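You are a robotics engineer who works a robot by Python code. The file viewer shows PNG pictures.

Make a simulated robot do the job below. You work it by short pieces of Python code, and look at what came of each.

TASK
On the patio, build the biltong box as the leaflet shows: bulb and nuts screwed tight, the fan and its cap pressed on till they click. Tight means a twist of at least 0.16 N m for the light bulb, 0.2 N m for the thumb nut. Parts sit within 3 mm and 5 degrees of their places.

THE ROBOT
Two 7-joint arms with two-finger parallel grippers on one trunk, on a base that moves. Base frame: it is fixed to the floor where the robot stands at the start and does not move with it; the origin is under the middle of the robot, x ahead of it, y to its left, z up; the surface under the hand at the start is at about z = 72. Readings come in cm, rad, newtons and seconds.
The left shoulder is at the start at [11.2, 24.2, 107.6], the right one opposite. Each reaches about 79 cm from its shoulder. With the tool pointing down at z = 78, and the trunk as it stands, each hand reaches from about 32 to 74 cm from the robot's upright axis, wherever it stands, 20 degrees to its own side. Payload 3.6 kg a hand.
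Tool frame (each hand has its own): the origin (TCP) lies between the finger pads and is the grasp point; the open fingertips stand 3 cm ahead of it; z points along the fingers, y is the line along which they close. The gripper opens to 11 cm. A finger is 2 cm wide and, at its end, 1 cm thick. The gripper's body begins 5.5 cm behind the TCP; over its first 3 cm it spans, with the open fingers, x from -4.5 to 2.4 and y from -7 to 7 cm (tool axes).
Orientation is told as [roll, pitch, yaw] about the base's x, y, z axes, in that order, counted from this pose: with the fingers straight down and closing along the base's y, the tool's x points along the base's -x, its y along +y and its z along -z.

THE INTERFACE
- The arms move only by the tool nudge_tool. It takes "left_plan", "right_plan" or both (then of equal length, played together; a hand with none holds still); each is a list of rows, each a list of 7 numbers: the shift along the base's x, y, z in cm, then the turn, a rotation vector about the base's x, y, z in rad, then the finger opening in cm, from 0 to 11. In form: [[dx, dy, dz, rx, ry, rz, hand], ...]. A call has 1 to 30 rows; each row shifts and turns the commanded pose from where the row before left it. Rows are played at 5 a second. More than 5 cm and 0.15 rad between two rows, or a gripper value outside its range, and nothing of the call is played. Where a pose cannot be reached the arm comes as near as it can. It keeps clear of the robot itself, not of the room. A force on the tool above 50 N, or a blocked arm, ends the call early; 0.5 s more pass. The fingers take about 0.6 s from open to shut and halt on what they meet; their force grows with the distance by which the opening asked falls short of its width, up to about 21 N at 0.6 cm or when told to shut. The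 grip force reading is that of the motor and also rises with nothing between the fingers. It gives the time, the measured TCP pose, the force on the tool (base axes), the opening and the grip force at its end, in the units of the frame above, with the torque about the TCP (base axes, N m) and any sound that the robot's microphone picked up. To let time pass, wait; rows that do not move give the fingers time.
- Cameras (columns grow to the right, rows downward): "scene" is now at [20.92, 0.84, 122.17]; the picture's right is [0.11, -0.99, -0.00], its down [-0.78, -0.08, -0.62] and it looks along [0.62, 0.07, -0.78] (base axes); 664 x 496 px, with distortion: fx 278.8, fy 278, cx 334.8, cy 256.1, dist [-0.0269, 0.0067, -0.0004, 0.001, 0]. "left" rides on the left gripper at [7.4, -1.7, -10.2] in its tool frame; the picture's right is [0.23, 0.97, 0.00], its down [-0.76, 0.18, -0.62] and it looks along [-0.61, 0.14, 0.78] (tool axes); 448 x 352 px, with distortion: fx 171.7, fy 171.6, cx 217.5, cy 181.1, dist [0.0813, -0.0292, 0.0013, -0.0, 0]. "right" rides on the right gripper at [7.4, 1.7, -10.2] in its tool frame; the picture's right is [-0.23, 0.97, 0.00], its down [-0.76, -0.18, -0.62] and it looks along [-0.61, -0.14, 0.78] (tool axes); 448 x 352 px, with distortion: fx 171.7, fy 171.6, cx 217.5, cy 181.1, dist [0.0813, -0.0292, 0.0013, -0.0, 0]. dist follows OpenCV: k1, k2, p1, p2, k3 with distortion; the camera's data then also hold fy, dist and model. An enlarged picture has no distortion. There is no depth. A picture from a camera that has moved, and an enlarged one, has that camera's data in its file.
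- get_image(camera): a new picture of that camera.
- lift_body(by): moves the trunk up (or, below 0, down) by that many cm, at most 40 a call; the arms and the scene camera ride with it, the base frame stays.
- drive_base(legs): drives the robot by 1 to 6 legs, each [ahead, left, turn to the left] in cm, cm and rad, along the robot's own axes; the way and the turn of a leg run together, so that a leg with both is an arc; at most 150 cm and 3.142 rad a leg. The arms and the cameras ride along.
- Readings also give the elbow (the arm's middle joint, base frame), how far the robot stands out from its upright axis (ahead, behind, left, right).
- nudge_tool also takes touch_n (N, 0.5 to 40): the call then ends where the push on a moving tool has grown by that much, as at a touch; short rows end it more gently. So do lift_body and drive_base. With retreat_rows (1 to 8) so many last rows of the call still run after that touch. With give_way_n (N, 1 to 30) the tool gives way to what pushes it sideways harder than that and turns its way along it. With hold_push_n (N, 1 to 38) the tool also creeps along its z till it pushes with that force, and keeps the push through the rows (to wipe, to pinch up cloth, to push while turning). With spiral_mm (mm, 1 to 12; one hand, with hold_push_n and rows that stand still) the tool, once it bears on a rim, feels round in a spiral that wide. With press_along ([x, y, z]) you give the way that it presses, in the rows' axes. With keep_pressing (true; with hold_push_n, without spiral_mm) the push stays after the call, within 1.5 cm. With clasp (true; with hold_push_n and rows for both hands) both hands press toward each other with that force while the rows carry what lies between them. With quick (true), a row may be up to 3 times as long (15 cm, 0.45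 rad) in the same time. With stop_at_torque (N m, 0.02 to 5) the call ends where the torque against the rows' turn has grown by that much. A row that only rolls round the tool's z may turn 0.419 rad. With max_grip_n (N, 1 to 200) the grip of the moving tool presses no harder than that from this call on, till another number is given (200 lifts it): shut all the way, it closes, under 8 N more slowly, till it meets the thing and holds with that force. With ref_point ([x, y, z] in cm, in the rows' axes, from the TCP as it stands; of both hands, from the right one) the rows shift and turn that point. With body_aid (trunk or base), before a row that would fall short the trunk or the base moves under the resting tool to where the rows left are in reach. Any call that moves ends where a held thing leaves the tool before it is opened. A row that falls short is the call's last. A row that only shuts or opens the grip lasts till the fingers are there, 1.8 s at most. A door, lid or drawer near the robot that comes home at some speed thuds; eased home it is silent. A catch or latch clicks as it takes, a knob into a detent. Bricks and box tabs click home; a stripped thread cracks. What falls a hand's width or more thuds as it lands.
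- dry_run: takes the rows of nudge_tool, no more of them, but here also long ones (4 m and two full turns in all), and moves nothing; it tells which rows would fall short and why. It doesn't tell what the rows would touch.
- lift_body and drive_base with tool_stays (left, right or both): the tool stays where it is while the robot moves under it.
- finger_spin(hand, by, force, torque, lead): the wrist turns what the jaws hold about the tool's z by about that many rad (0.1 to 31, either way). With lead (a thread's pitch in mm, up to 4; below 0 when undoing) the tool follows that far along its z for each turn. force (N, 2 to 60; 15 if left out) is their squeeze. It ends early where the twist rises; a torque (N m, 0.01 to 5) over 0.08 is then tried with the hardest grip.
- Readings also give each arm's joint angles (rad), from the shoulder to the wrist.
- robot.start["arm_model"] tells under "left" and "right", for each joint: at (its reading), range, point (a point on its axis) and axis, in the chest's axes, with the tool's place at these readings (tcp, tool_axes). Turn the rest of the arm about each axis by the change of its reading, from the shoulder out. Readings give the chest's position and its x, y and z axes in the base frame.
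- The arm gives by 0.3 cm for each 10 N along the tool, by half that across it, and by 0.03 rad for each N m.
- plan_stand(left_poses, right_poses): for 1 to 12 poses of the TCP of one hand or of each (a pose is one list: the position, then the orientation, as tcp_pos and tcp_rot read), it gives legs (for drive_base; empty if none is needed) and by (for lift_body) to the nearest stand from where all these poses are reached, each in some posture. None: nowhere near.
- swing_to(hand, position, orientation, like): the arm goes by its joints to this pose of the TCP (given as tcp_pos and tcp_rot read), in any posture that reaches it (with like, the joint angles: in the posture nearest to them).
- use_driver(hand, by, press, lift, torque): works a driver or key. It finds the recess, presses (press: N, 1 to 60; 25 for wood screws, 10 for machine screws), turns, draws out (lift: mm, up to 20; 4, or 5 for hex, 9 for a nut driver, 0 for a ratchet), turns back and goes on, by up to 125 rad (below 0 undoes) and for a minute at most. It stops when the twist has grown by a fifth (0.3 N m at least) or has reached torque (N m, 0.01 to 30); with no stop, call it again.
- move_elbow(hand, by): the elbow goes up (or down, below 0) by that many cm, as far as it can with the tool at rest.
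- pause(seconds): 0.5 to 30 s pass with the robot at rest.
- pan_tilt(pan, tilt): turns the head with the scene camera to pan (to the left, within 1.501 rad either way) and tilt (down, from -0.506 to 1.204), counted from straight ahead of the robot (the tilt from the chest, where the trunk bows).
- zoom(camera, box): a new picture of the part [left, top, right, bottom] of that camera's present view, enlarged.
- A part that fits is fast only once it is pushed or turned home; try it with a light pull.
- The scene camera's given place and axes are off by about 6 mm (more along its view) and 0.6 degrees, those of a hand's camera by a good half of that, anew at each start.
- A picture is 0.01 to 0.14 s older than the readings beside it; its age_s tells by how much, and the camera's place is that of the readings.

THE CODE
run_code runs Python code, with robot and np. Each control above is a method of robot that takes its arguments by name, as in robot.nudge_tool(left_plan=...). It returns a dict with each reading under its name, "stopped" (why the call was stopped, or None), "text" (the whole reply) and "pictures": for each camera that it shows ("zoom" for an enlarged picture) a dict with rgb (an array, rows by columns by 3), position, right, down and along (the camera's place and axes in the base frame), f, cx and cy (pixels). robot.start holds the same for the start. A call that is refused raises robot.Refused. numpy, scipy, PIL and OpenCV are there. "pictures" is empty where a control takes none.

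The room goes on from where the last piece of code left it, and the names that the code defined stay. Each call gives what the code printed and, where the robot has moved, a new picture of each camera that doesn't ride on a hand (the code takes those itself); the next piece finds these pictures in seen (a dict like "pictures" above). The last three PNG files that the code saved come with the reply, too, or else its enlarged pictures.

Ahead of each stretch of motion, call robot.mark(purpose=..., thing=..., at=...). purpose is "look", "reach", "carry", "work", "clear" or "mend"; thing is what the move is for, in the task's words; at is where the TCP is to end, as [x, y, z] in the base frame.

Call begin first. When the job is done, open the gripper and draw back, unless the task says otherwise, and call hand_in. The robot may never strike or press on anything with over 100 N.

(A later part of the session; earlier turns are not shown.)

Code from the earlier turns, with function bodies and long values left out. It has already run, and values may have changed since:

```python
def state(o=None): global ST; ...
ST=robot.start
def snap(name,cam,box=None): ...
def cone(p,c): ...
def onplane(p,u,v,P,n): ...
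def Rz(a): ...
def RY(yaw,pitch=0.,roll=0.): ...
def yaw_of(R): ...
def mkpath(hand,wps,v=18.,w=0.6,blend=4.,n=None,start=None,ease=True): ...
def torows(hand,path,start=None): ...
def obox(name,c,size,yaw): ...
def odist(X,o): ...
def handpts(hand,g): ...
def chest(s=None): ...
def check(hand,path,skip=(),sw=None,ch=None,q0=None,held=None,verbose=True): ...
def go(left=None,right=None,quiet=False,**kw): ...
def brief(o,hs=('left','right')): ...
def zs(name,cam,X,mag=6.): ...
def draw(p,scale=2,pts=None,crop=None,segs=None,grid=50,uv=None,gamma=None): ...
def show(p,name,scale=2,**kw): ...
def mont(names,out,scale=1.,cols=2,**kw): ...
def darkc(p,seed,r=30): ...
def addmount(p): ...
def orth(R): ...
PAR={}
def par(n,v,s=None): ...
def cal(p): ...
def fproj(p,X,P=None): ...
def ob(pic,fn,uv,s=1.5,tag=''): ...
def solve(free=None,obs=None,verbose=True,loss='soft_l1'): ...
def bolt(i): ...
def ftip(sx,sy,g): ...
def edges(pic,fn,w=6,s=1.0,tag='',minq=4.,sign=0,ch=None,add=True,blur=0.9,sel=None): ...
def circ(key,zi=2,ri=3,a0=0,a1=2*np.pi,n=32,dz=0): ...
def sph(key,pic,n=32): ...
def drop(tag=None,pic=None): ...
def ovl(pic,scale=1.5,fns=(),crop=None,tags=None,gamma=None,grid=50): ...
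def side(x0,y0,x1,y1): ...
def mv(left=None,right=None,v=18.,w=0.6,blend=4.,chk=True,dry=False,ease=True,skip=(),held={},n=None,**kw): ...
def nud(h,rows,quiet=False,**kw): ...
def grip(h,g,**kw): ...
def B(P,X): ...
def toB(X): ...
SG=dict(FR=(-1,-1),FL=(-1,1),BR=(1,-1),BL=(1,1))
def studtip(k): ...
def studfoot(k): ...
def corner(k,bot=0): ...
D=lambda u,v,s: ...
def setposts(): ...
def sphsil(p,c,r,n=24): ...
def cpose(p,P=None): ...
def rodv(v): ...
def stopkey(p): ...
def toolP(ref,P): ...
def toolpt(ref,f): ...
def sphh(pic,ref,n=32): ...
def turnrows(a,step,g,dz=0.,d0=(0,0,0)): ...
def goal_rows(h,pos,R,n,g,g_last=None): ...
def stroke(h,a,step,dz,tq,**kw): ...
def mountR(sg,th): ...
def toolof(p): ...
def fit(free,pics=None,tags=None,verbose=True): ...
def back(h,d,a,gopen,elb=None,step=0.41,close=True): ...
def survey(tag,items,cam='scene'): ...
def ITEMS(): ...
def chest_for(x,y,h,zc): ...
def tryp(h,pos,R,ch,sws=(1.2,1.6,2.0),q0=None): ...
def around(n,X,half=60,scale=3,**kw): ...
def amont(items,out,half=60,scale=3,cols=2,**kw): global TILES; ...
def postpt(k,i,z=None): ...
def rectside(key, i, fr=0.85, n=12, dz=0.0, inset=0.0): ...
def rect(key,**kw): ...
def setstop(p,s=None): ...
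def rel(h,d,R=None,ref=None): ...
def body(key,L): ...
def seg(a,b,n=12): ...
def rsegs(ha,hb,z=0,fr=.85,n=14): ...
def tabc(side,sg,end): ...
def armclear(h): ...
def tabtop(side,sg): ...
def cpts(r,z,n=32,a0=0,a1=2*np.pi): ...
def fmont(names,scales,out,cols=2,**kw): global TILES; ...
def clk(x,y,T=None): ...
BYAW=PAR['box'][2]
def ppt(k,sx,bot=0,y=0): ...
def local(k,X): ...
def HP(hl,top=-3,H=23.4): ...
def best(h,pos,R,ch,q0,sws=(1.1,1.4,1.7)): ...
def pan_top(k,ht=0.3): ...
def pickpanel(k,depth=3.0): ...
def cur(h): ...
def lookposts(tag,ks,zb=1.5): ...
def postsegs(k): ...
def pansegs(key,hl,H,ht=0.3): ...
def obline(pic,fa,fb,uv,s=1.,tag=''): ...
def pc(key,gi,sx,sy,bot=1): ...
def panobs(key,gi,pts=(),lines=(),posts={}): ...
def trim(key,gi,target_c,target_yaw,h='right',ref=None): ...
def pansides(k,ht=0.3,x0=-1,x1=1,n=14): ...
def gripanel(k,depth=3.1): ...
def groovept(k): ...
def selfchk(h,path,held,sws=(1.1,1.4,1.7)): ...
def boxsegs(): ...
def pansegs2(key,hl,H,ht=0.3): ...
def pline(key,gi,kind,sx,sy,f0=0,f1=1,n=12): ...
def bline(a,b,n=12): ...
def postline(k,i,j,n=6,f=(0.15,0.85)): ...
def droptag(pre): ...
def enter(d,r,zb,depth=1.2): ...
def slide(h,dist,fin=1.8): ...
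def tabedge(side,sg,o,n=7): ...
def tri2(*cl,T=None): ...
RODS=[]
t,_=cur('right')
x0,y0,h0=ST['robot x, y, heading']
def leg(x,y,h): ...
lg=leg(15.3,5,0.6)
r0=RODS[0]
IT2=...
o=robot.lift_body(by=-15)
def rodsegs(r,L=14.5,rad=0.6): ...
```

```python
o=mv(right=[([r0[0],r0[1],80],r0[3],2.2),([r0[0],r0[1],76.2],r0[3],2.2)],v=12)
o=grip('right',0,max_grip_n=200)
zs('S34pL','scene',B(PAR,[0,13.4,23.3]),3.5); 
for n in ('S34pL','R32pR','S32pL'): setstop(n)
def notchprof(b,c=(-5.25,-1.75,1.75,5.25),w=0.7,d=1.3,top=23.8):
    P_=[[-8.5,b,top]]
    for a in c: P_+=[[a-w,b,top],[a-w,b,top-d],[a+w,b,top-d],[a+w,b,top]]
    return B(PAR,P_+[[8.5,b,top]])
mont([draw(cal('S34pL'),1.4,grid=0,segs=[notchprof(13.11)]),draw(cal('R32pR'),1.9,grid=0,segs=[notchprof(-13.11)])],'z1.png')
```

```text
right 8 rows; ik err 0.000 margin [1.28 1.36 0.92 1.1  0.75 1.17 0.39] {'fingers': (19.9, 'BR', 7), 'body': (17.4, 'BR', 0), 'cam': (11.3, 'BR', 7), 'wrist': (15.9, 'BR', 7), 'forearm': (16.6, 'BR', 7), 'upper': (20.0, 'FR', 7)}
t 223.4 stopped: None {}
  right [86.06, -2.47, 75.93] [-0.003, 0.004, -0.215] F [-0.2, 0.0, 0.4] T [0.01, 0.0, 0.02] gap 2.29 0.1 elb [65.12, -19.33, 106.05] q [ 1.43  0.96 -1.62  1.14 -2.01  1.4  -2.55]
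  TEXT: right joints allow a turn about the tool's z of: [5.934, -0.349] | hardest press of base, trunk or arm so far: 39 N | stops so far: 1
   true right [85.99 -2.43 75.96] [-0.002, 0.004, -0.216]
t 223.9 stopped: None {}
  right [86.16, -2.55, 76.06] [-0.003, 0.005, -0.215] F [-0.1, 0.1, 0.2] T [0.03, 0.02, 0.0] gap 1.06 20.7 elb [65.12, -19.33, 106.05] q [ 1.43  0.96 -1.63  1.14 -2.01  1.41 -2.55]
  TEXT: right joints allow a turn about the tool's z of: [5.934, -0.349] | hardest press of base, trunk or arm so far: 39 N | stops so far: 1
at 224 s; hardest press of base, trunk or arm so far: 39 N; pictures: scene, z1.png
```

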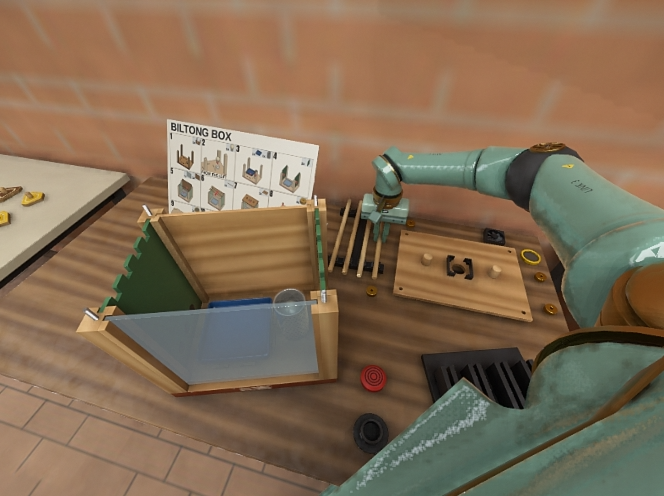

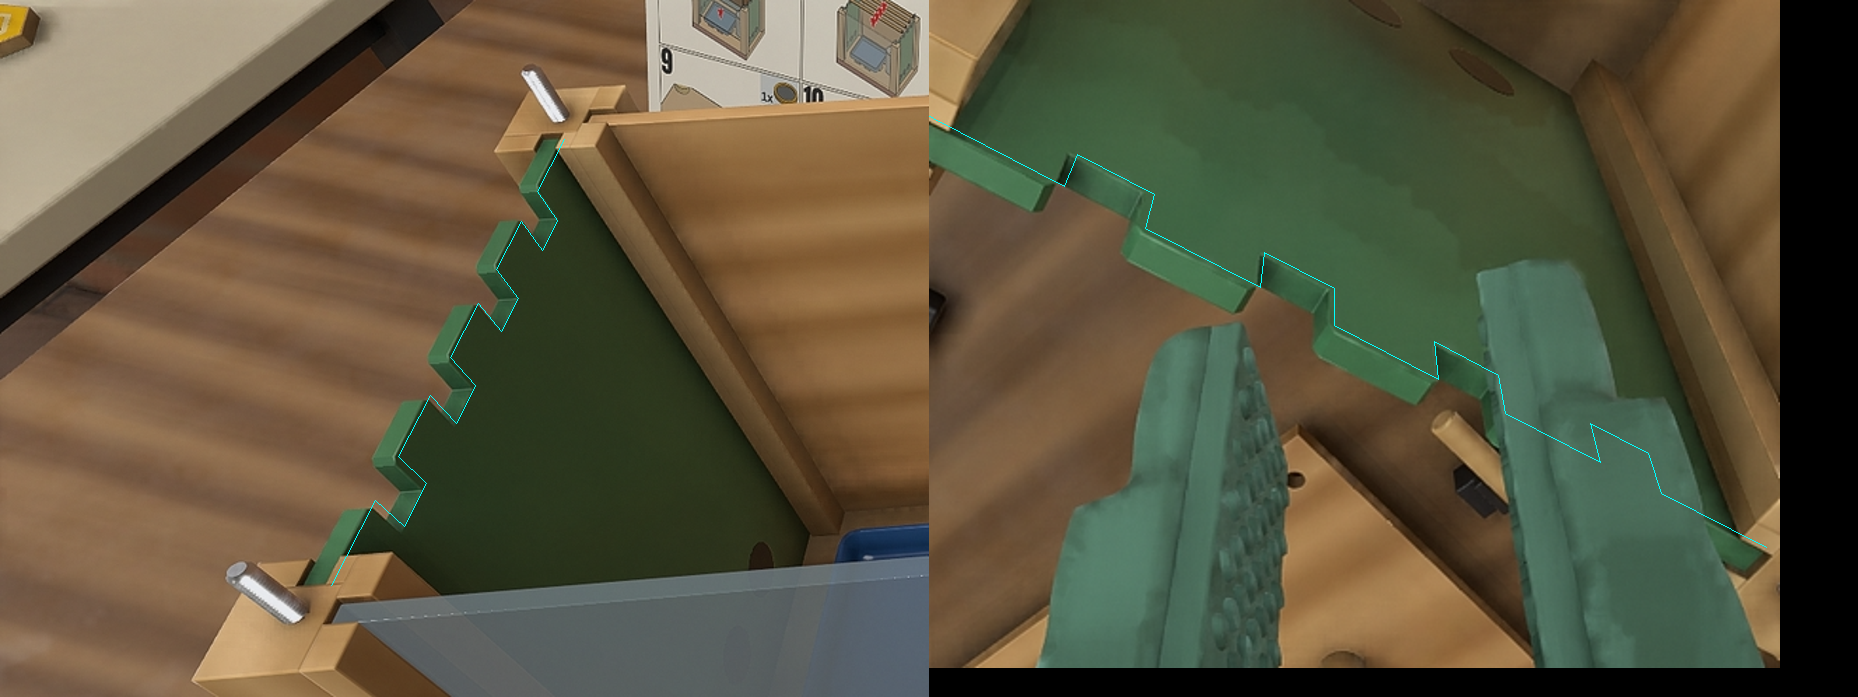

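```python
HR=np.array([[x,0,z] for x in np.linspace(-14.5,14.5,15) for z in (1.4,2.6)])
def carryrod(a,dry=False):
    t,R=cur('right'); L=B(PAR,[a,0,0])
    robot.mark(purpose='carry',thing='hanging rod',at=[L[0],L[1],99.8])
    wr=[([t[0],t[1],90],None,None),([t[0]-3,t[1]+2,106.5],yaw_of(R)-0.1,None),([L[0]+1,L[1]-2,107],BYAW-np.pi/2,None),([L[0],L[1],105],None,None),([L[0],L[1],102.3],None,None)]
    return mv(right=wr,held={'right':HR},v=22,w=0.65,dry=dry)
def lookrod(tag,a):
    t,R=cur('right'); par('rh',[*(t+R@[0,0,2.05]),0,0,yaw_of(R)+np.pi],[.3,.3,.15,.001,.01,.01])
    zs('S'+tag+'l','scene',B(PAR,[a,13.4,24]),6); zs('S'+tag+'r','scene',B(PAR,[a,-13.4,24]),6); zs('R'+tag+'r','right',B(PAR,[a,-11,24]),2.5)
    for n in ('S'+tag+'l','S'+tag+'r','R'+tag+'r'): setstop(n)
    A=np.linspace(0,2*np.pi,20); sg=[body('rh',np.c_[s*14.5+0*A,0.6*np.cos(A),0.6*np.sin(A)])(PAR) for s in(1,-1)]+[notchprof(13.11),notchprof(-13.11)]
    amont([('S'+tag+'l',B(PAR,[a,13.4,24.3])),('S'+tag+'r',B(PAR,[a,-13.4,24.3])),('R'+tag+'r',B(PAR,[a,-13,24]))],'z1.png',120,2,3,segs=sg)
    print('rod ctr',toB(PAR['rh'][:3]),'yaw',PAR['rh'][5]-BYAW-np.pi/2)
o=carryrod(5.25); lookrod('35',5.25)
```

```text
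right 20 rows; ik err 0.000 margin [0.58 0.83 0.48 0.86 0.85 0.86 0.43] {'fingers': (2.7, 'pB', 19), 'body': (8.0, 'pB', 19), 'cam': (10.4, 'BLs', 19), 'wrist': (11.5, 'pB', 19), 'forearm': (15.7, 'BRs', 19), 'upper': (17.8, 'FRs', 19), 'held': (1.2, 'pR', 19)}
t 228.6 stopped: None {}
  right [63.46, 26.53, 102.47] [0.003, -0.006, -1.485] F [0.6, -0.1, -0.9] T [-0.01, 0.0, -0.05] gap 1.06 21.0 elb [66.33, -1.29, 114.51] q [ 1.79  0.4  -1.33  1.58 -2.39  2.3  -0.72]
  TEXT: right joints allow a turn about the tool's z of: [4.014, -2.443] | hardest press of base, trunk or arm so far: 39 N | stops so far: 1
   true right [ 63.4   26.49 102.45] [0.003, -0.006, -1.484]
rod ctr [ 5.42  0.18 25.65] yaw -0.0009880704211797653
at 229 s; hardest press of base, trunk or arm so far: 39 N; pictures: scene, z1.png
```

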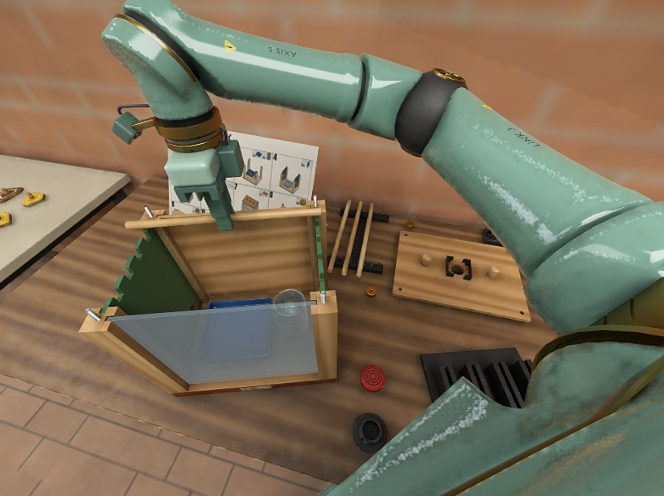

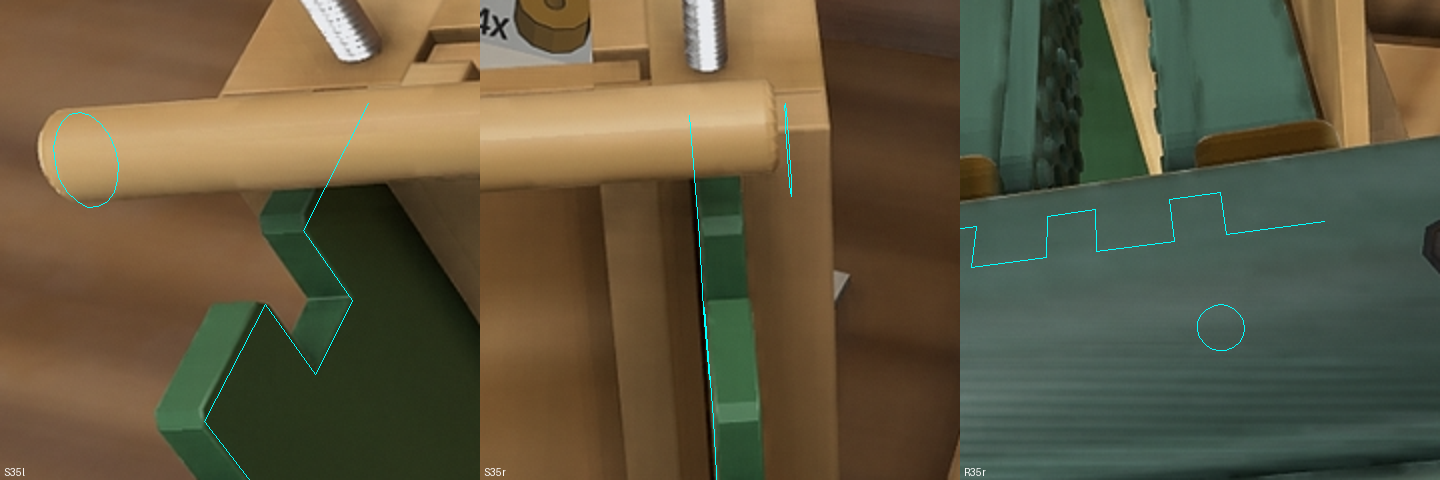

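```python
def setrod(da,db,tilt,drop_=2.65):
    d=Rz(BYAW)@[da,db,0]; r=Rz(BYAW)@[tilt,0,0]
    o=nud('right',[[d[0],d[1],-0.6,*r,0],[0,0,-0.6,0,0,0,0]]+[[0,0,-0.35,0,0,0,0]]*int(np.ceil((drop_-0.8)/0.35)),touch_n=4); print(toB(cur('right')[0])); return o
def seerod(tag,a):
    zs('S'+tag+'l','scene',B(PAR,[a,13.4,24]),6); zs('S'+tag+'r','scene',B(PAR,[a,-13.4,24]),6)
    for n in ('S'+tag+'l','S'+tag+'r'): setstop(n)
    A=np.linspace(0,2*np.pi,20); sg=[B(PAR,np.c_[a+0.6*np.cos(A),s*14.5+0*A,23.07+0.6*np.sin(A)]) for s in(1,-1)]
    amont([('S'+tag+'l',B(PAR,[a,13.4,23.3])),('S'+tag+'r',B(PAR,[a,-13.4,23.3]))],'z1.png',90,2,2,segs=sg)
o=setrod(-0.17,-0.35,0.009); seerod('36',5.25)
```

```text
t 230.4 stopped: stopped in row 6 (right hand): the force on the tool changed by as much as was asked; the commanded pose now lies on the row's line, as far along as the tool got {}
  right [63.21, 26.24, 100.66] [0.001, 0.002, -1.483] F [0.3, -0.9, -0.4] T [0.0, 0.02, -0.01] gap 1.06 21.0 elb [66.26, -1.81, 113.0] q [ 1.74  0.42 -1.33  1.62 -2.4   2.26 -0.69]
  TEXT: right joints allow a turn about the tool's z of: [4.014, -2.443] | hardest press of base, trunk or arm so far: 39 N | stops so far: 1 | stopped in row 6 (right hand): the force on the tool changed by as much as was asked; the commanded pose now lies on the row's line, as far along as the tool got
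[ 5.13 -0.07 25.87]
at 230 s; hardest press of base, trunk or arm so far: 39 N; pictures: scene, z1.png
```

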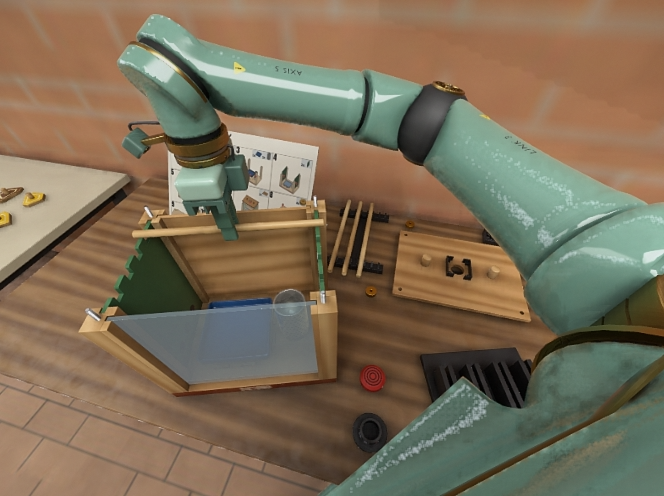

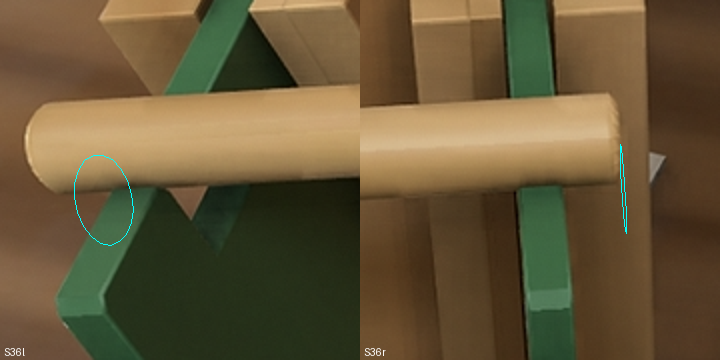

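```python
d=Rz(BYAW)@[0.15,-0.03,0]
o=nud('right',[[d[0],d[1],-0.1,0,0,0,0]]+[[0,0,-0.25,0,0,0,0]]*4,touch_n=7); print(toB(cur('right')[0])); seerod('37',5.25)
```

```text
t 231.7 stopped: None {}
  right [63.33, 26.3, 99.68] [0.001, 0.0, -1.484] F [0.6, 0.3, 0.0] T [0.04, -0.03, -0.01] gap 1.06 20.8 elb [66.4, -2.08, 112.52] q [ 1.72  0.42 -1.34  1.62 -2.41  2.24 -0.68]
  TEXT: right joints allow a turn about the tool's z of: [3.84, -2.443] | hardest press of base, trunk or arm so far: 39 N | stops so far: 1
[ 5.25 -0.08 24.86]
at 232 s; hardest press of base, trunk or arm so far: 39 N; pictures: scene, z1.png
```

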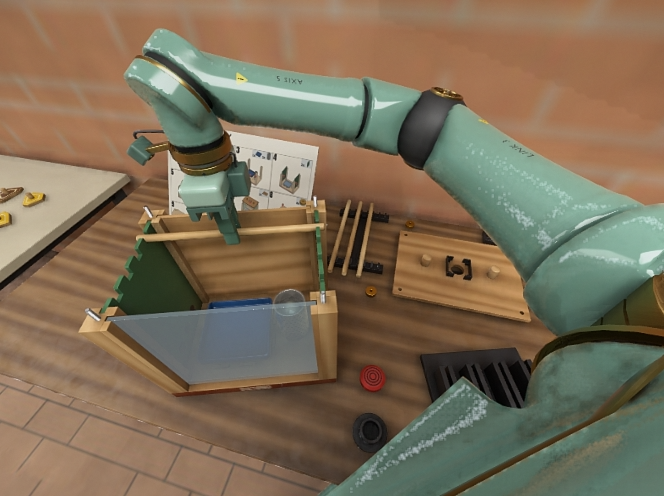

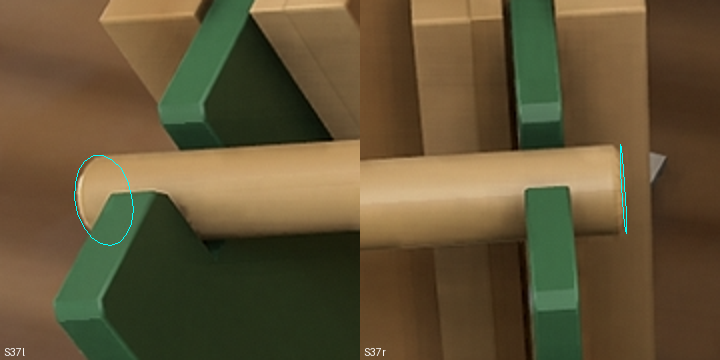

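```python
def fetchrod(i):
    robot.mark(purpose='clear',thing='hanging rod',at=(cur('right')[0]+[0,0,6]).tolist())
    grip('right',2.2,quiet=True); t,_=cur('right'); r=RODS[i]; c=np.array(r[:3])-Rz(r[3])@[0.12,0,0]
    robot.mark(purpose='reach',thing='hanging rod',at=[c[0],c[1],76.1])
    o=mv(right=[([t[0],t[1],106.5],None,2.2),([c[0]-5,c[1]+2,106.5],-0.45,2.2),([c[0],c[1],92],r[3],2.2),([c[0],c[1],81],r[3],2.2)],v=24,w=0.65,blend=5)
    o=mv(right=[([c[0],c[1],76.1],r[3],2.2)],v=9,chk=False)
    o=grip('right',0,max_grip_n=200); t,R=cur('right'); print('grip offset along',(t-c)@(Rz(r[3])@[1,0,0]),'z',t[2]); return o
o=fetchrod(1)
if 0.9<o['right_finger_gap']<1.25: o=carryrod(1.76); lookrod('38',1.75)
```

```text
right 18 rows; ik err 0.000 margin [1.07 0.81 1.19 0.89 0.43 0.45 0.28] {'fingers': (1.6, 'pB', 0), 'body': (6.2, 'pB', 0), 'cam': (8.7, 'BLs', 0), 'wrist': (9.7, 'pB', 0), 'forearm': (10.5, 'BRs', 0), 'upper': (13.3, 'BRs', 0)}
t 236.4 stopped: None {}
  right [86.82, 1.09, 81.24] [-0.006, 0.006, -0.207] F [0.4, -0.3, 1.0] T [-0.02, -0.01, -0.01] gap 2.2 0.2 elb [66.17, -17.13, 108.14] q [ 1.56  0.91 -1.66  1.14 -2.03  1.53 -2.55]
  TEXT: right joints allow a turn about the tool's z of: [5.934, -0.349] | hardest press of base, trunk or arm so far: 39 N | stops so far: 1
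   true right [86.83  1.11 81.15] [-0.005, 0.005, -0.206]
t 237.8 stopped: None {}
  right [86.83, 1.01, 76.02] [0.006, 0.002, -0.208] F [-0.4, 0.1, -1.1] T [0.03, 0.01, 0.01] gap 2.2 0.0 elb [65.81, -16.0, 105.65] q [ 1.44  0.85 -1.63  1.03 -2.    1.41 -2.55]
  TEXT: right joints allow a turn about the tool's z of: [5.76, -0.349] | hardest press of base, trunk or arm so far: 39 N | stops so far: 1
   true right [86.82  1.04 76.02] [0.006, 0.001, -0.208]
t 238.8 stopped: None {}
  right [86.99, 1.1, 75.96] [0.006, 0.002, -0.208] F [0.2, 0.1, -0.5] T [0.0, 0.0, -0.02] gap 1.07 21.8 elb [65.84, -15.75, 105.65] q [ 1.44  0.85 -1.63  1.03 -2.    1.41 -2.56]
  TEXT: right joints allow a turn about the tool's z of: [5.76, -0.349] | hardest press of base, trunk or arm so far: 39 N | stops so far: 1
grip offset along 0.15444394819447047 z 75.93972257186235
right 20 rows; ik err 0.000 margin [0.69 0.82 0.6  0.8  0.86 0.84 0.43] {'fingers': (3.1, 'BRs', 13), 'body': (8.3, 'pB', 19), 'cam': (9.3, 'BR', 4), 'wrist': (12.6, 'pB', 19), 'forearm': (14.5, 'BR', 0), 'upper': (17.9, 'FRs', 19), 'held': (1.2, 'pR', 19)}
t 243.3 stopped: None {}
  right [59.79, 26.23, 102.44] [-0.003, -0.003, -1.485] F [-0.4, 0.0, -0.8] T [0.0, 0.02, -0.01] gap 1.07 21.0 elb [66.03, -1.21, 113.88] q [ 1.76  0.4  -1.31  1.7  -2.39  2.31 -0.6 ]
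  TEXT: right joints allow a turn about the tool's z of: [3.84, -2.618] | hardest press of base, trunk or arm so far: 39 N | stops so far: 1
   true right [ 59.74  26.15 102.34] [-0.002, -0.002, -1.486]
rod ctr [ 1.73  0.17 25.54] yaw -0.0037120539656714246
at 243 s; hardest press of base, trunk or arm so far: 39 N; pictures: scene, z1.png
```

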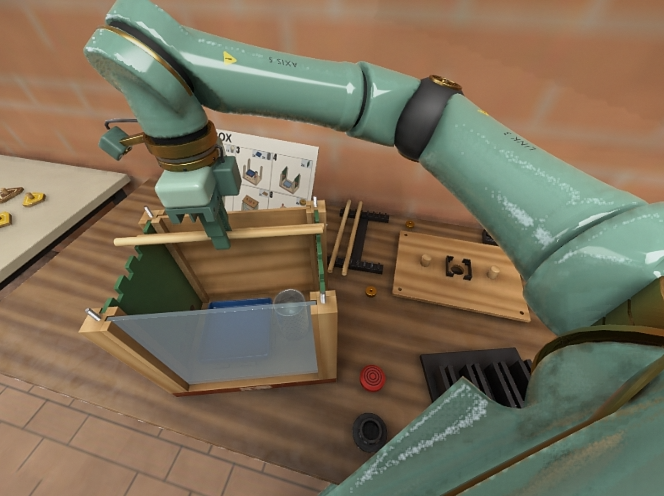

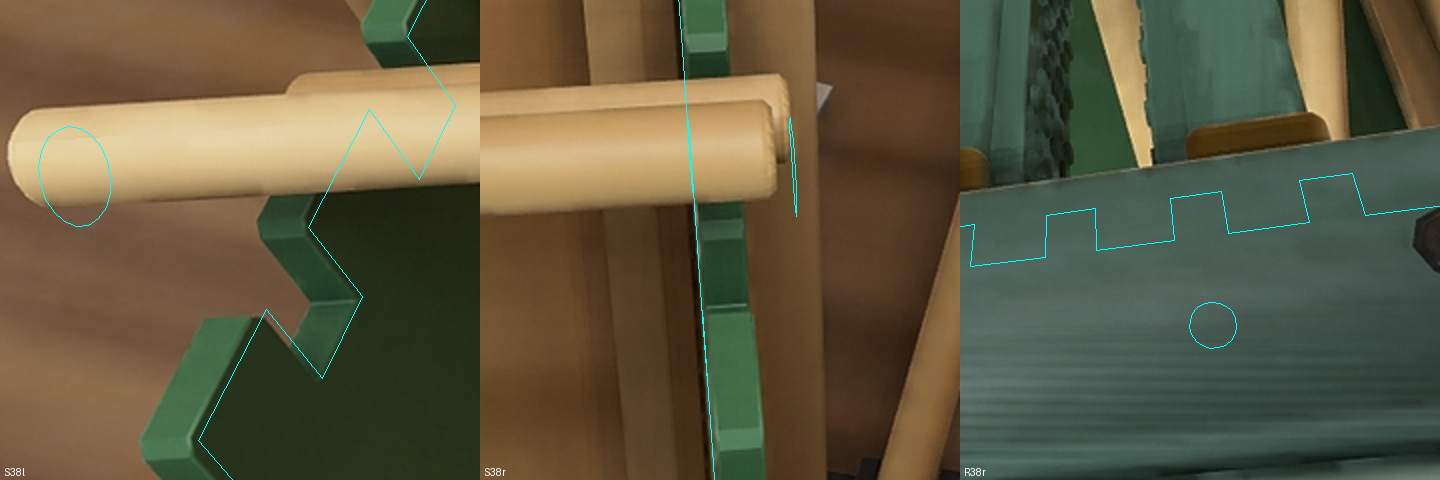

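```python
def setrod(da,db,tilt,dyaw,zt=24.8):
    d=Rz(BYAW)@[da,db,0]; r=Rz(BYAW)@[tilt,0,dyaw]; z=toB(cur('right')[0])[2]-zt; n=5
    o=nud('right',[[d[0],d[1],-0.6,*r,0],[0,0,-0.6,0,0,0,0]]+[[0,0,-(z-1.2)/n,0,0,0,0]]*n,touch_n=8); print(toB(cur('right')[0])); return o
o=setrod(0.04,-0.35,0.003,0.003); seerod('39',1.75)
```

```text
t 245.3 stopped: None {}
  right [59.8, 25.8, 99.42] [-0.001, -0.003, -1.485] F [1.2, 1.7, 1.6] T [-0.02, -0.04, -0.02] gap 1.07 20.7 elb [66.41, -1.73, 111.92] q [ 1.7   0.42 -1.32  1.74 -2.41  2.26 -0.57]
  TEXT: right joints allow a turn about the tool's z of: [3.84, -2.618] | hardest press of base, trunk or arm so far: 39 N | stops so far: 1
[ 1.7  -0.25 24.75]
at 245 s; hardest press of base, trunk or arm so far: 39 N; pictures: scene, z1.png
```

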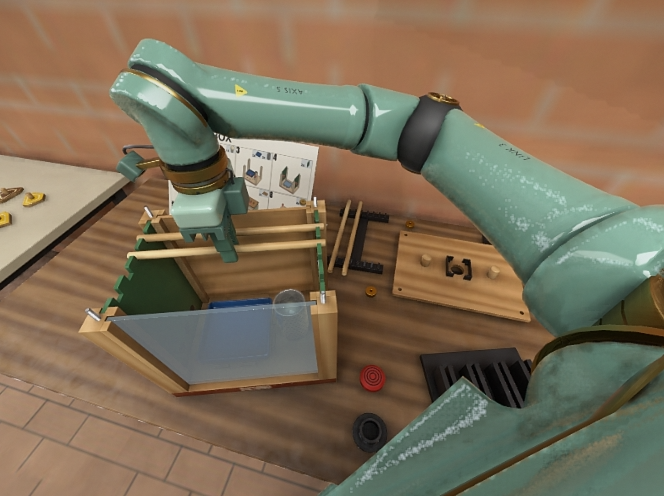

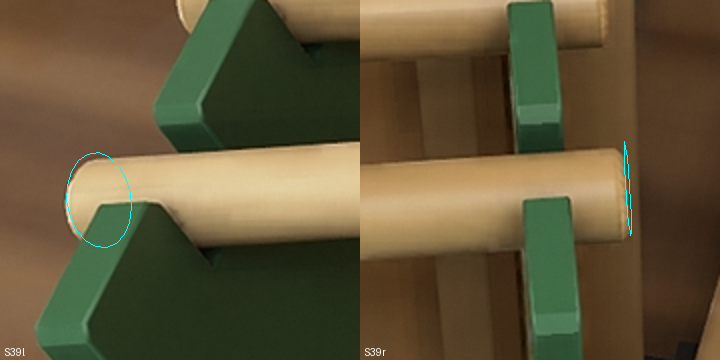

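```python
def carryrod(a,b=-0.33):
    t,R=cur('right'); L=B(PAR,[a,b,0])
    robot.mark(purpose='carry',thing='hanging rod',at=[L[0],L[1],99.6])
    wr=[([t[0],t[1],90],None,None),([t[0]-2,t[1]+1,106.5],yaw_of(R)-0.1,None),([L[0]+1,L[1]-2,107],BYAW-np.pi/2,None),([L[0],L[1],105],None,None),([L[0],L[1],102.3],None,None)]
    return mv(right=wr,held={'right':HR},v=22,w=0.65)
o=fetchrod(2)
if 0.9<o['right_finger_gap']<1.25: o=carryrod(-1.75); lookrod('40',-1.75)
```

```text
right 18 rows; ik err 0.000 margin [1.09 0.81 1.21 0.77 0.39 0.42 0.28] {'fingers': (2.8, 'BRs', 6), 'body': (6.5, 'pB', 0), 'cam': (8.7, 'BR', 13), 'wrist': (10.9, 'pB', 0), 'forearm': (10.6, 'BRs', 0), 'upper': (12.8, 'BRs', 0)}
t 249.8 stopped: None {}
  right [87.71, 4.54, 80.95] [0.001, 0.004, -0.207] F [-0.7, 0.2, -0.1] T [0.0, 0.0, -0.02] gap 2.2 0.0 elb [66.47, -13.63, 107.63] q [ 1.52  0.78 -1.59  1.   -2.07  1.56 -2.59]
  TEXT: right joints allow a turn about the tool's z of: [5.76, -0.349] | hardest press of base, trunk or arm so far: 39 N | stops so far: 1
   true right [87.73  4.51 80.91] [0.001, 0.004, -0.207]
t 251.2 stopped: None {}
  right [87.51, 4.92, 76.22] [0.001, 0.004, -0.207] F [0.2, 0.6, -0.7] T [-0.01, 0.02, 0.0] gap 2.2 0.1 elb [66.2, -11.9, 105.13] q [ 1.43  0.72 -1.57  0.89 -2.04  1.46 -2.59]
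  TEXT: right joints allow a turn about the tool's z of: [5.76, -0.349] | hardest press of base, trunk or arm so far: 39 N | stops so far: 1
   true right [87.55  4.81 76.19] [0.002, 0.004, -0.208]
t 251.8 stopped: None {}
  right [87.54, 4.97, 76.2] [-0.005, -0.002, -0.21] F [-0.7, 0.1, 0.9] T [0.0, 0.03, 0.03] gap 1.09 21.7 elb [66.03, -11.97, 104.88] q [ 1.43  0.72 -1.58  0.88 -2.05  1.46 -2.58]
  TEXT: right joints allow a turn about the tool's z of: [5.76, -0.349] | hardest press of base, trunk or arm so far: 39 N | stops so far: 1
grip offset along -0.09806983897300124 z 76.2199180642406
right 20 rows; ik err 0.000 margin [0.81 0.82 0.75 0.7  0.8  0.78 0.4 ] {'fingers': (3.1, 'BRs', 12), 'body': (8.3, 'pF', 19), 'cam': (8.7, 'BR', 4), 'wrist': (12.6, 'pF', 19), 'forearm': (11.6, 'BR', 0), 'upper': (17.6, 'FRs', 19), 'held': (1.0, 'pR', 19)}
t 256.1 stopped: None {}
  right [56.13, 25.31, 102.46] [0.005, -0.001, -1.475] F [-0.5, 0.6, 0.3] T [0.02, -0.02, 0.01] gap 1.09 21.2 elb [66.19, -0.97, 114.07] q [ 1.77  0.39 -1.31  1.82 -2.36  2.31 -0.48]
  TEXT: right joints allow a turn about the tool's z of: [3.84, -2.793] | hardest press of base, trunk or arm so far: 39 N | stops so far: 1
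   true right [ 56.08  25.28 102.37] [0.005, -0.0, -1.476]
rod ctr [-1.97 -0.37 25.57] yaw 0.006848600318671183
at 256 s; hardest press of base, trunk or arm so far: 39 N; pictures: scene, z1.png
```

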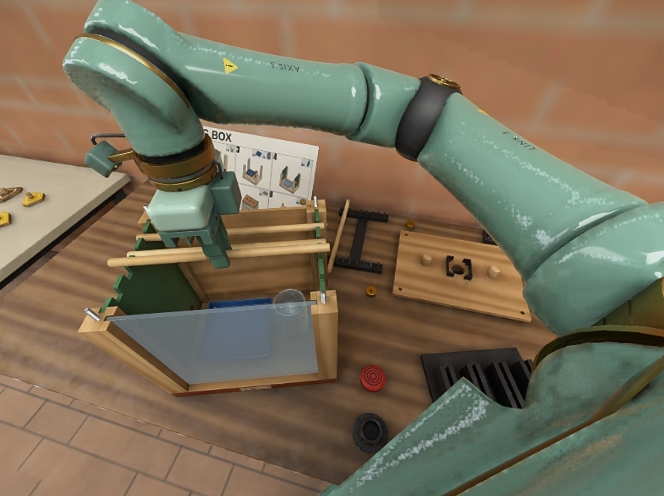

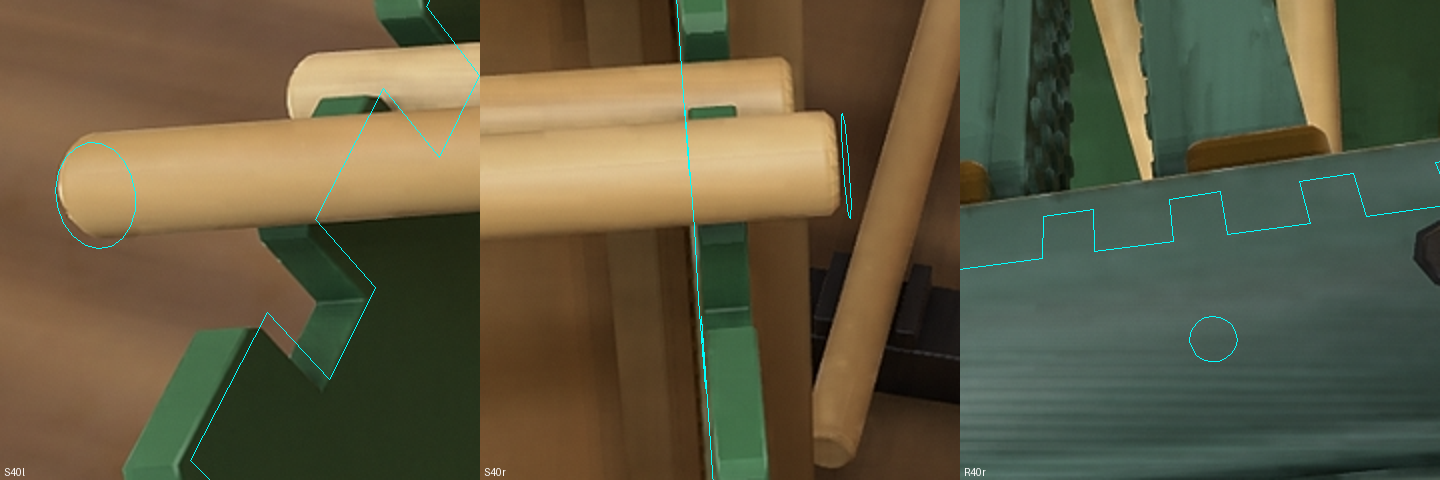

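```python
o=setrod(0.14,0.33,-0.002,-0.007,25.03); seerod('41',-1.8)
```

```text
t 257.9 stopped: None {}
  right [56.5, 25.58, 99.81] [0.005, 0.002, -1.485] F [-2.8, 0.6, 3.3] T [0.03, 0.03, 0.05] gap 1.09 20.8 elb [65.54, -0.73, 111.61] q [ 1.7   0.38 -1.31  1.83 -2.42  2.29 -0.47]
  TEXT: right joints allow a turn about the tool's z of: [3.665, -2.793] | hardest press of base, trunk or arm so far: 39 N | stops so far: 1
[-1.72 -0.09 25.03]
at 258 s; hardest press of base, trunk or arm so far: 39 N; pictures: scene, z1.png
```

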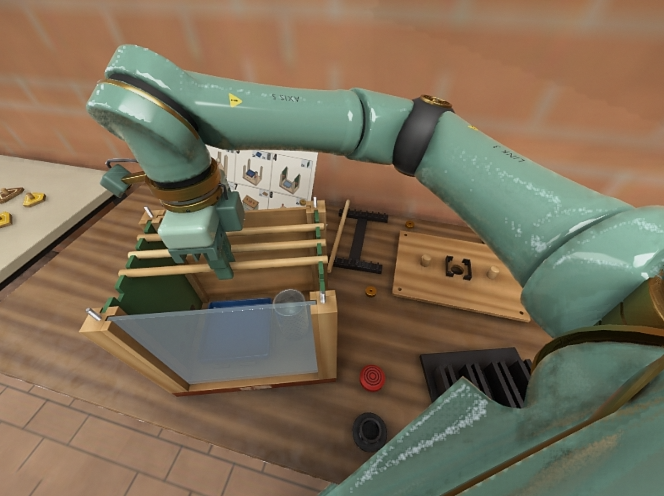

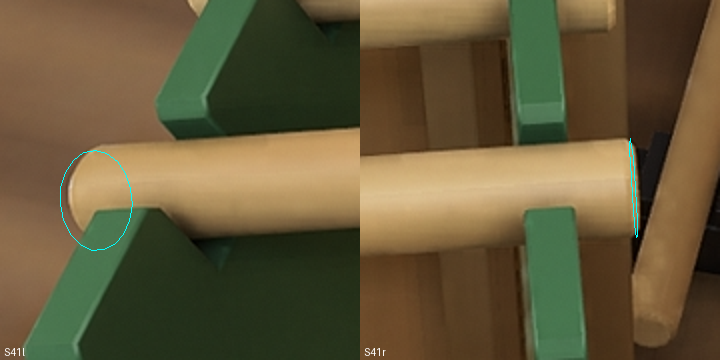

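```python
o=fetchrod(3)
if 0.9<o['right_finger_gap']<1.25: o=carryrod(-5.36,-0.15); lookrod('42',-5.3)
```

```text
right 18 rows; ik err 0.000 margin [1.1  0.77 1.22 0.69 0.37 0.41 0.28] {'fingers': (3.2, 'BRs', 6), 'body': (6.7, 'pF', 0), 'cam': (8.6, 'BR', 13), 'wrist': (11.0, 'pF', 0), 'forearm': (10.0, 'BR', 17), 'upper': (12.0, 'BRs', 0)}
t 263.4 stopped: None {}
  right [88.35, 8.21, 80.83] [-0.003, -0.003, -0.216] F [-0.2, -0.7, -0.6] T [0.02, 0.01, -0.02] gap 2.19 0.0 elb [66.49, -9.65, 107.03] q [ 1.53  0.66 -1.6   0.85 -2.06  1.57 -2.6 ]
  TEXT: right joints allow a turn about the tool's z of: [5.76, -0.349] | hardest press of base, trunk or arm so far: 39 N | stops so far: 1
   true right [88.35  8.18 80.76] [-0.003, -0.003, -0.216]
t 264.8 stopped: None {}
  right [88.41, 8.1, 76.27] [0.003, 0.001, -0.205] F [1.0, 1.2, 0.0] T [-0.01, -0.02, 0.0] gap 2.19 0.0 elb [66.06, -7.7, 104.57] q [ 1.44  0.58 -1.58  0.7  -2.03  1.47 -2.65]
  TEXT: right joints allow a turn about the tool's z of: [5.76, -0.349] | hardest press of base, trunk or arm so far: 39 N | stops so far: 1
   true right [88.43  8.11 76.22] [0.004, 0.001, -0.206]
t 265.4 stopped: None {}
  right [88.44, 8.12, 76.25] [0.003, 0.001, -0.205] F [-0.1, -1.7, 1.0] T [-0.02, -0.02, 0.01] gap 1.12 21.1 elb [66.03, -7.83, 104.44] q [ 1.44  0.58 -1.58  0.7  -2.03  1.47 -2.65]
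  TEXT: right joints allow a turn about the tool's z of: [5.76, -0.349] | hardest press of base, trunk or arm so far: 39 N | stops so far: 1
grip offset along 0.13516209942603713 z 76.19729369812804
right 20 rows; ik err 0.000 margin [0.84 0.78 0.82 0.62 0.76 0.75 0.36] {'fingers': (2.6, 'pF', 19), 'body': (8.0, 'pF', 19), 'cam': (8.9, 'BR', 4), 'wrist': (11.5, 'pF', 19), 'forearm': (9.2, 'BR', 0), 'upper': (14.8, 'BR', 0), 'held': (1.1, 'pR', 19)}
t 269.8 stopped: None {}
  right [52.73, 25.23, 102.33] [-0.003, 0.001, -1.485] F [-0.2, -0.1, -0.5] T [0.03, -0.02, -0.02] gap 1.12 20.8 elb [65.81, 0.15, 112.87] q [ 1.75  0.34 -1.28  1.9  -2.36  2.34 -0.36]
  TEXT: right joints allow a turn about the tool's z of: [3.665, -2.793] | hardest press of base, trunk or arm so far: 39 N | stops so far: 1
   true right [ 52.61  25.23 102.29] [-0.003, 0.002, -1.486]
rod ctr [-5.45 -0.12 25.49] yaw -0.003105059523852427
at 270 s; hardest press of base, trunk or arm so far: 39 N; pictures: scene, z1.png
```

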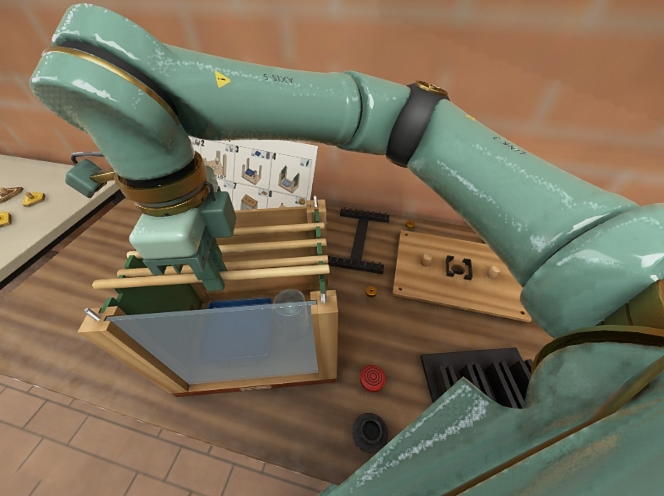

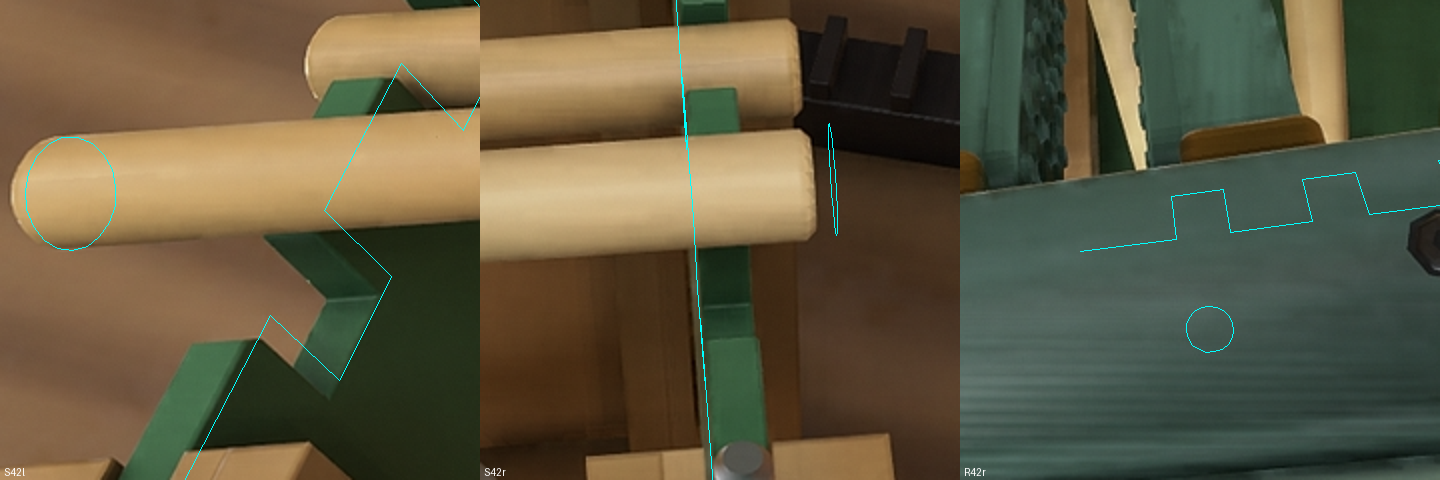

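```python
o=setrod(0.0,-0.08,0.0,0.003,25.03); seerod('43',-5.45)
zs('S43lid','scene',[74.6,-20.5,74],4); zs('S43clip','scene',[74.6,-20.5,74.5],6)
for n in ('S43lid','S43clip','S32clip','S32lid','R12lid','R11lid'): setstop(n)
amont([(n,[74.6,-20.5,74.5]) for n in ('S43clip','S32clip')]+[('R11lid',[74.6,-20.5,74.5]),('R12lid',[74.6,-20.5,74.5])],'z2.png',100,3,2)
```

```text
t 271.7 stopped: None {}
  right [52.8, 25.0, 99.88] [-0.002, 0.001, -1.485] F [-1.4, 0.4, 3.1] T [-0.06, 0.03, 0.0] gap 1.12 21.1 elb [65.47, 0.02, 111.66] q [ 1.7   0.35 -1.3   1.92 -2.39  2.29 -0.34]
  TEXT: right joints allow a turn about the tool's z of: [3.665, -2.793] | hardest press of base, trunk or arm so far: 39 N | stops so far: 1
[-5.36 -0.33 25.15]
at 272 s; hardest press of base, trunk or arm so far: 39 N; pictures: scene, z1.png, z2.png
```

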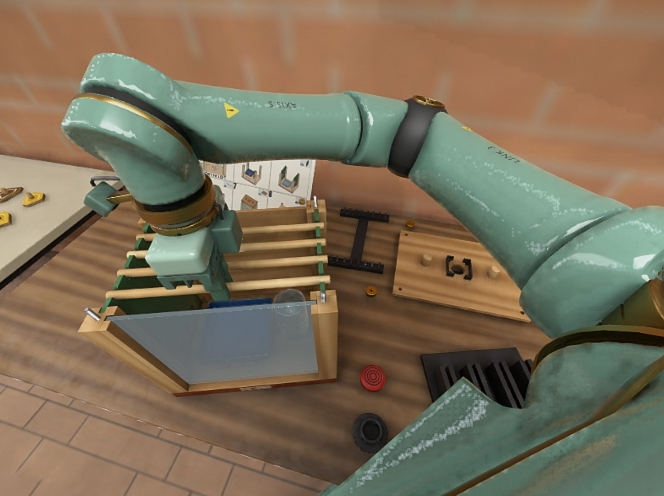

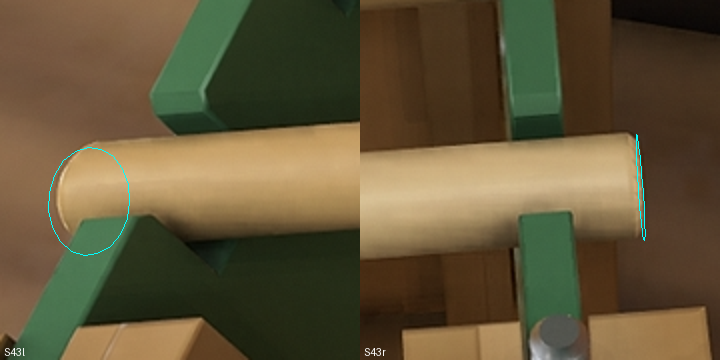

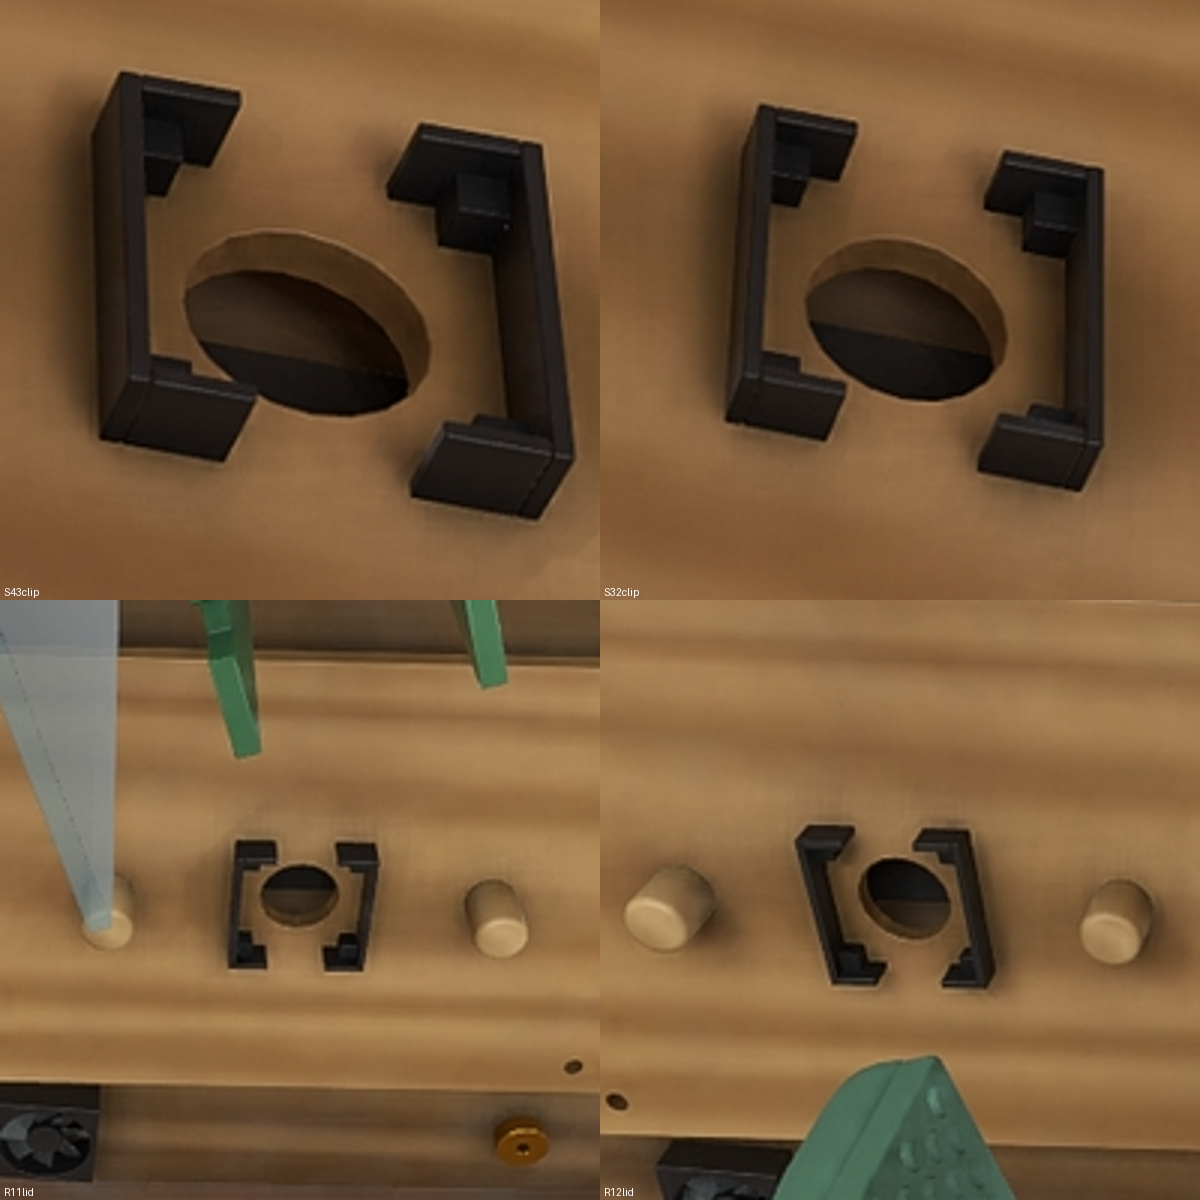

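```python
robot.mark(purpose='clear',thing='hanging rod',at=[52.8,25,106])
grip('right',2.2,quiet=True); t,_=cur('right')
par('lid',[74.62,-20.5,74.1,0,0,-0.248],[1,1,.3,.002,.002,.05])
robot.mark(purpose='reach',thing='lid',at=[74.6,-20.5,77.25])
o=mv(right=[([t[0],t[1],106.5],None,2.2),([68,-2,106.5],-0.7,6),([74.6,-20.5,95],-0.248,8),([74.6,-20.5,85],-0.248,8)],v=24,w=0.65,blend=5)
zs('R44lid','right',[74.6,-20.5,74.3],2.2); snap('R44','right'); setstop('R44lid'); setstop('R44')
survey('S44',{k:IT2[k] for k in('FL','FR','BL','BR','pL','pR')})
par('ldim',[11,15,0.43,2.9,1.3,1.55],[.05,.05,.1,.2,.3,.1])  # half a, half b, hole r, frame half, frame height, vent r
def lidhole(key,k,n=16): 
    A=np.linspace(0,2*np.pi,n,endpoint=False); return lambda P:body(key,np.c_[SG[k][0]*P['stud'][0]+P['ldim'][2]*np.cos(A),SG[k][1]*P['stud'][1]+P['ldim'][2]*np.sin(A),0*A])(P)
def lidedge(key,i,n=14,z=0): return lambda P:body(key,rsegs(P['ldim'][0],P['ldim'][1],z,.9,n)[i])(P)
def vent(key): return lambda P:body(key,cpts(P['ldim'][5],0))(P)
def frame(key,z=1): return lambda P:body(key,np.array([[1,1,z],[1,-1,z],[-1,-1,z],[-1,1,z],[1,1,z]])*P['ldim'][[3,3,4]])(P)
def lidfns(key): return [lidhole(key,k) for k in SG]+[lidedge(key,i) for i in range(4)]+[vent(key),frame(key)]
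mont([ovl('R44lid',1.6,lidfns('lid'),grid=0),ovl('S43lid',1.15,lidfns('lid'),grid=0)],'z1.png')
```

```text
right 18 rows; ik err 0.000 margin [0.54 0.74 1.27 0.38 0.35 0.41 0.09] {'fingers': (1.5, 'pF', 0), 'body': (6.4, 'pF', 0), 'cam': (9.5, 'FLs', 0), 'wrist': (9.9, 'pF', 0), 'forearm': (10.8, 'BRs', 0), 'upper': (11.3, 'BRs', 0)}
t 276.4 stopped: None {}
  right [74.61, -20.53, 85.14] [0.005, -0.003, -0.242] F [1.3, -1.3, -0.4] T [-0.01, 0.01, 0.02] gap 7.99 0.1 elb [52.43, -36.75, 112.32] q [ 1.72  1.71 -1.82  1.84 -2.09  1.51 -2.61]
  TEXT: right joints allow a turn about the tool's z of: [5.585, -0.349] | hardest press of base, trunk or arm so far: 39 N | stops so far: 1
   true right [ 74.64 -20.5   85.06] [0.006, -0.002, -0.242]
at 276 s; hardest press of base, trunk or arm so far: 39 N; pictures: scene, z1.png
```

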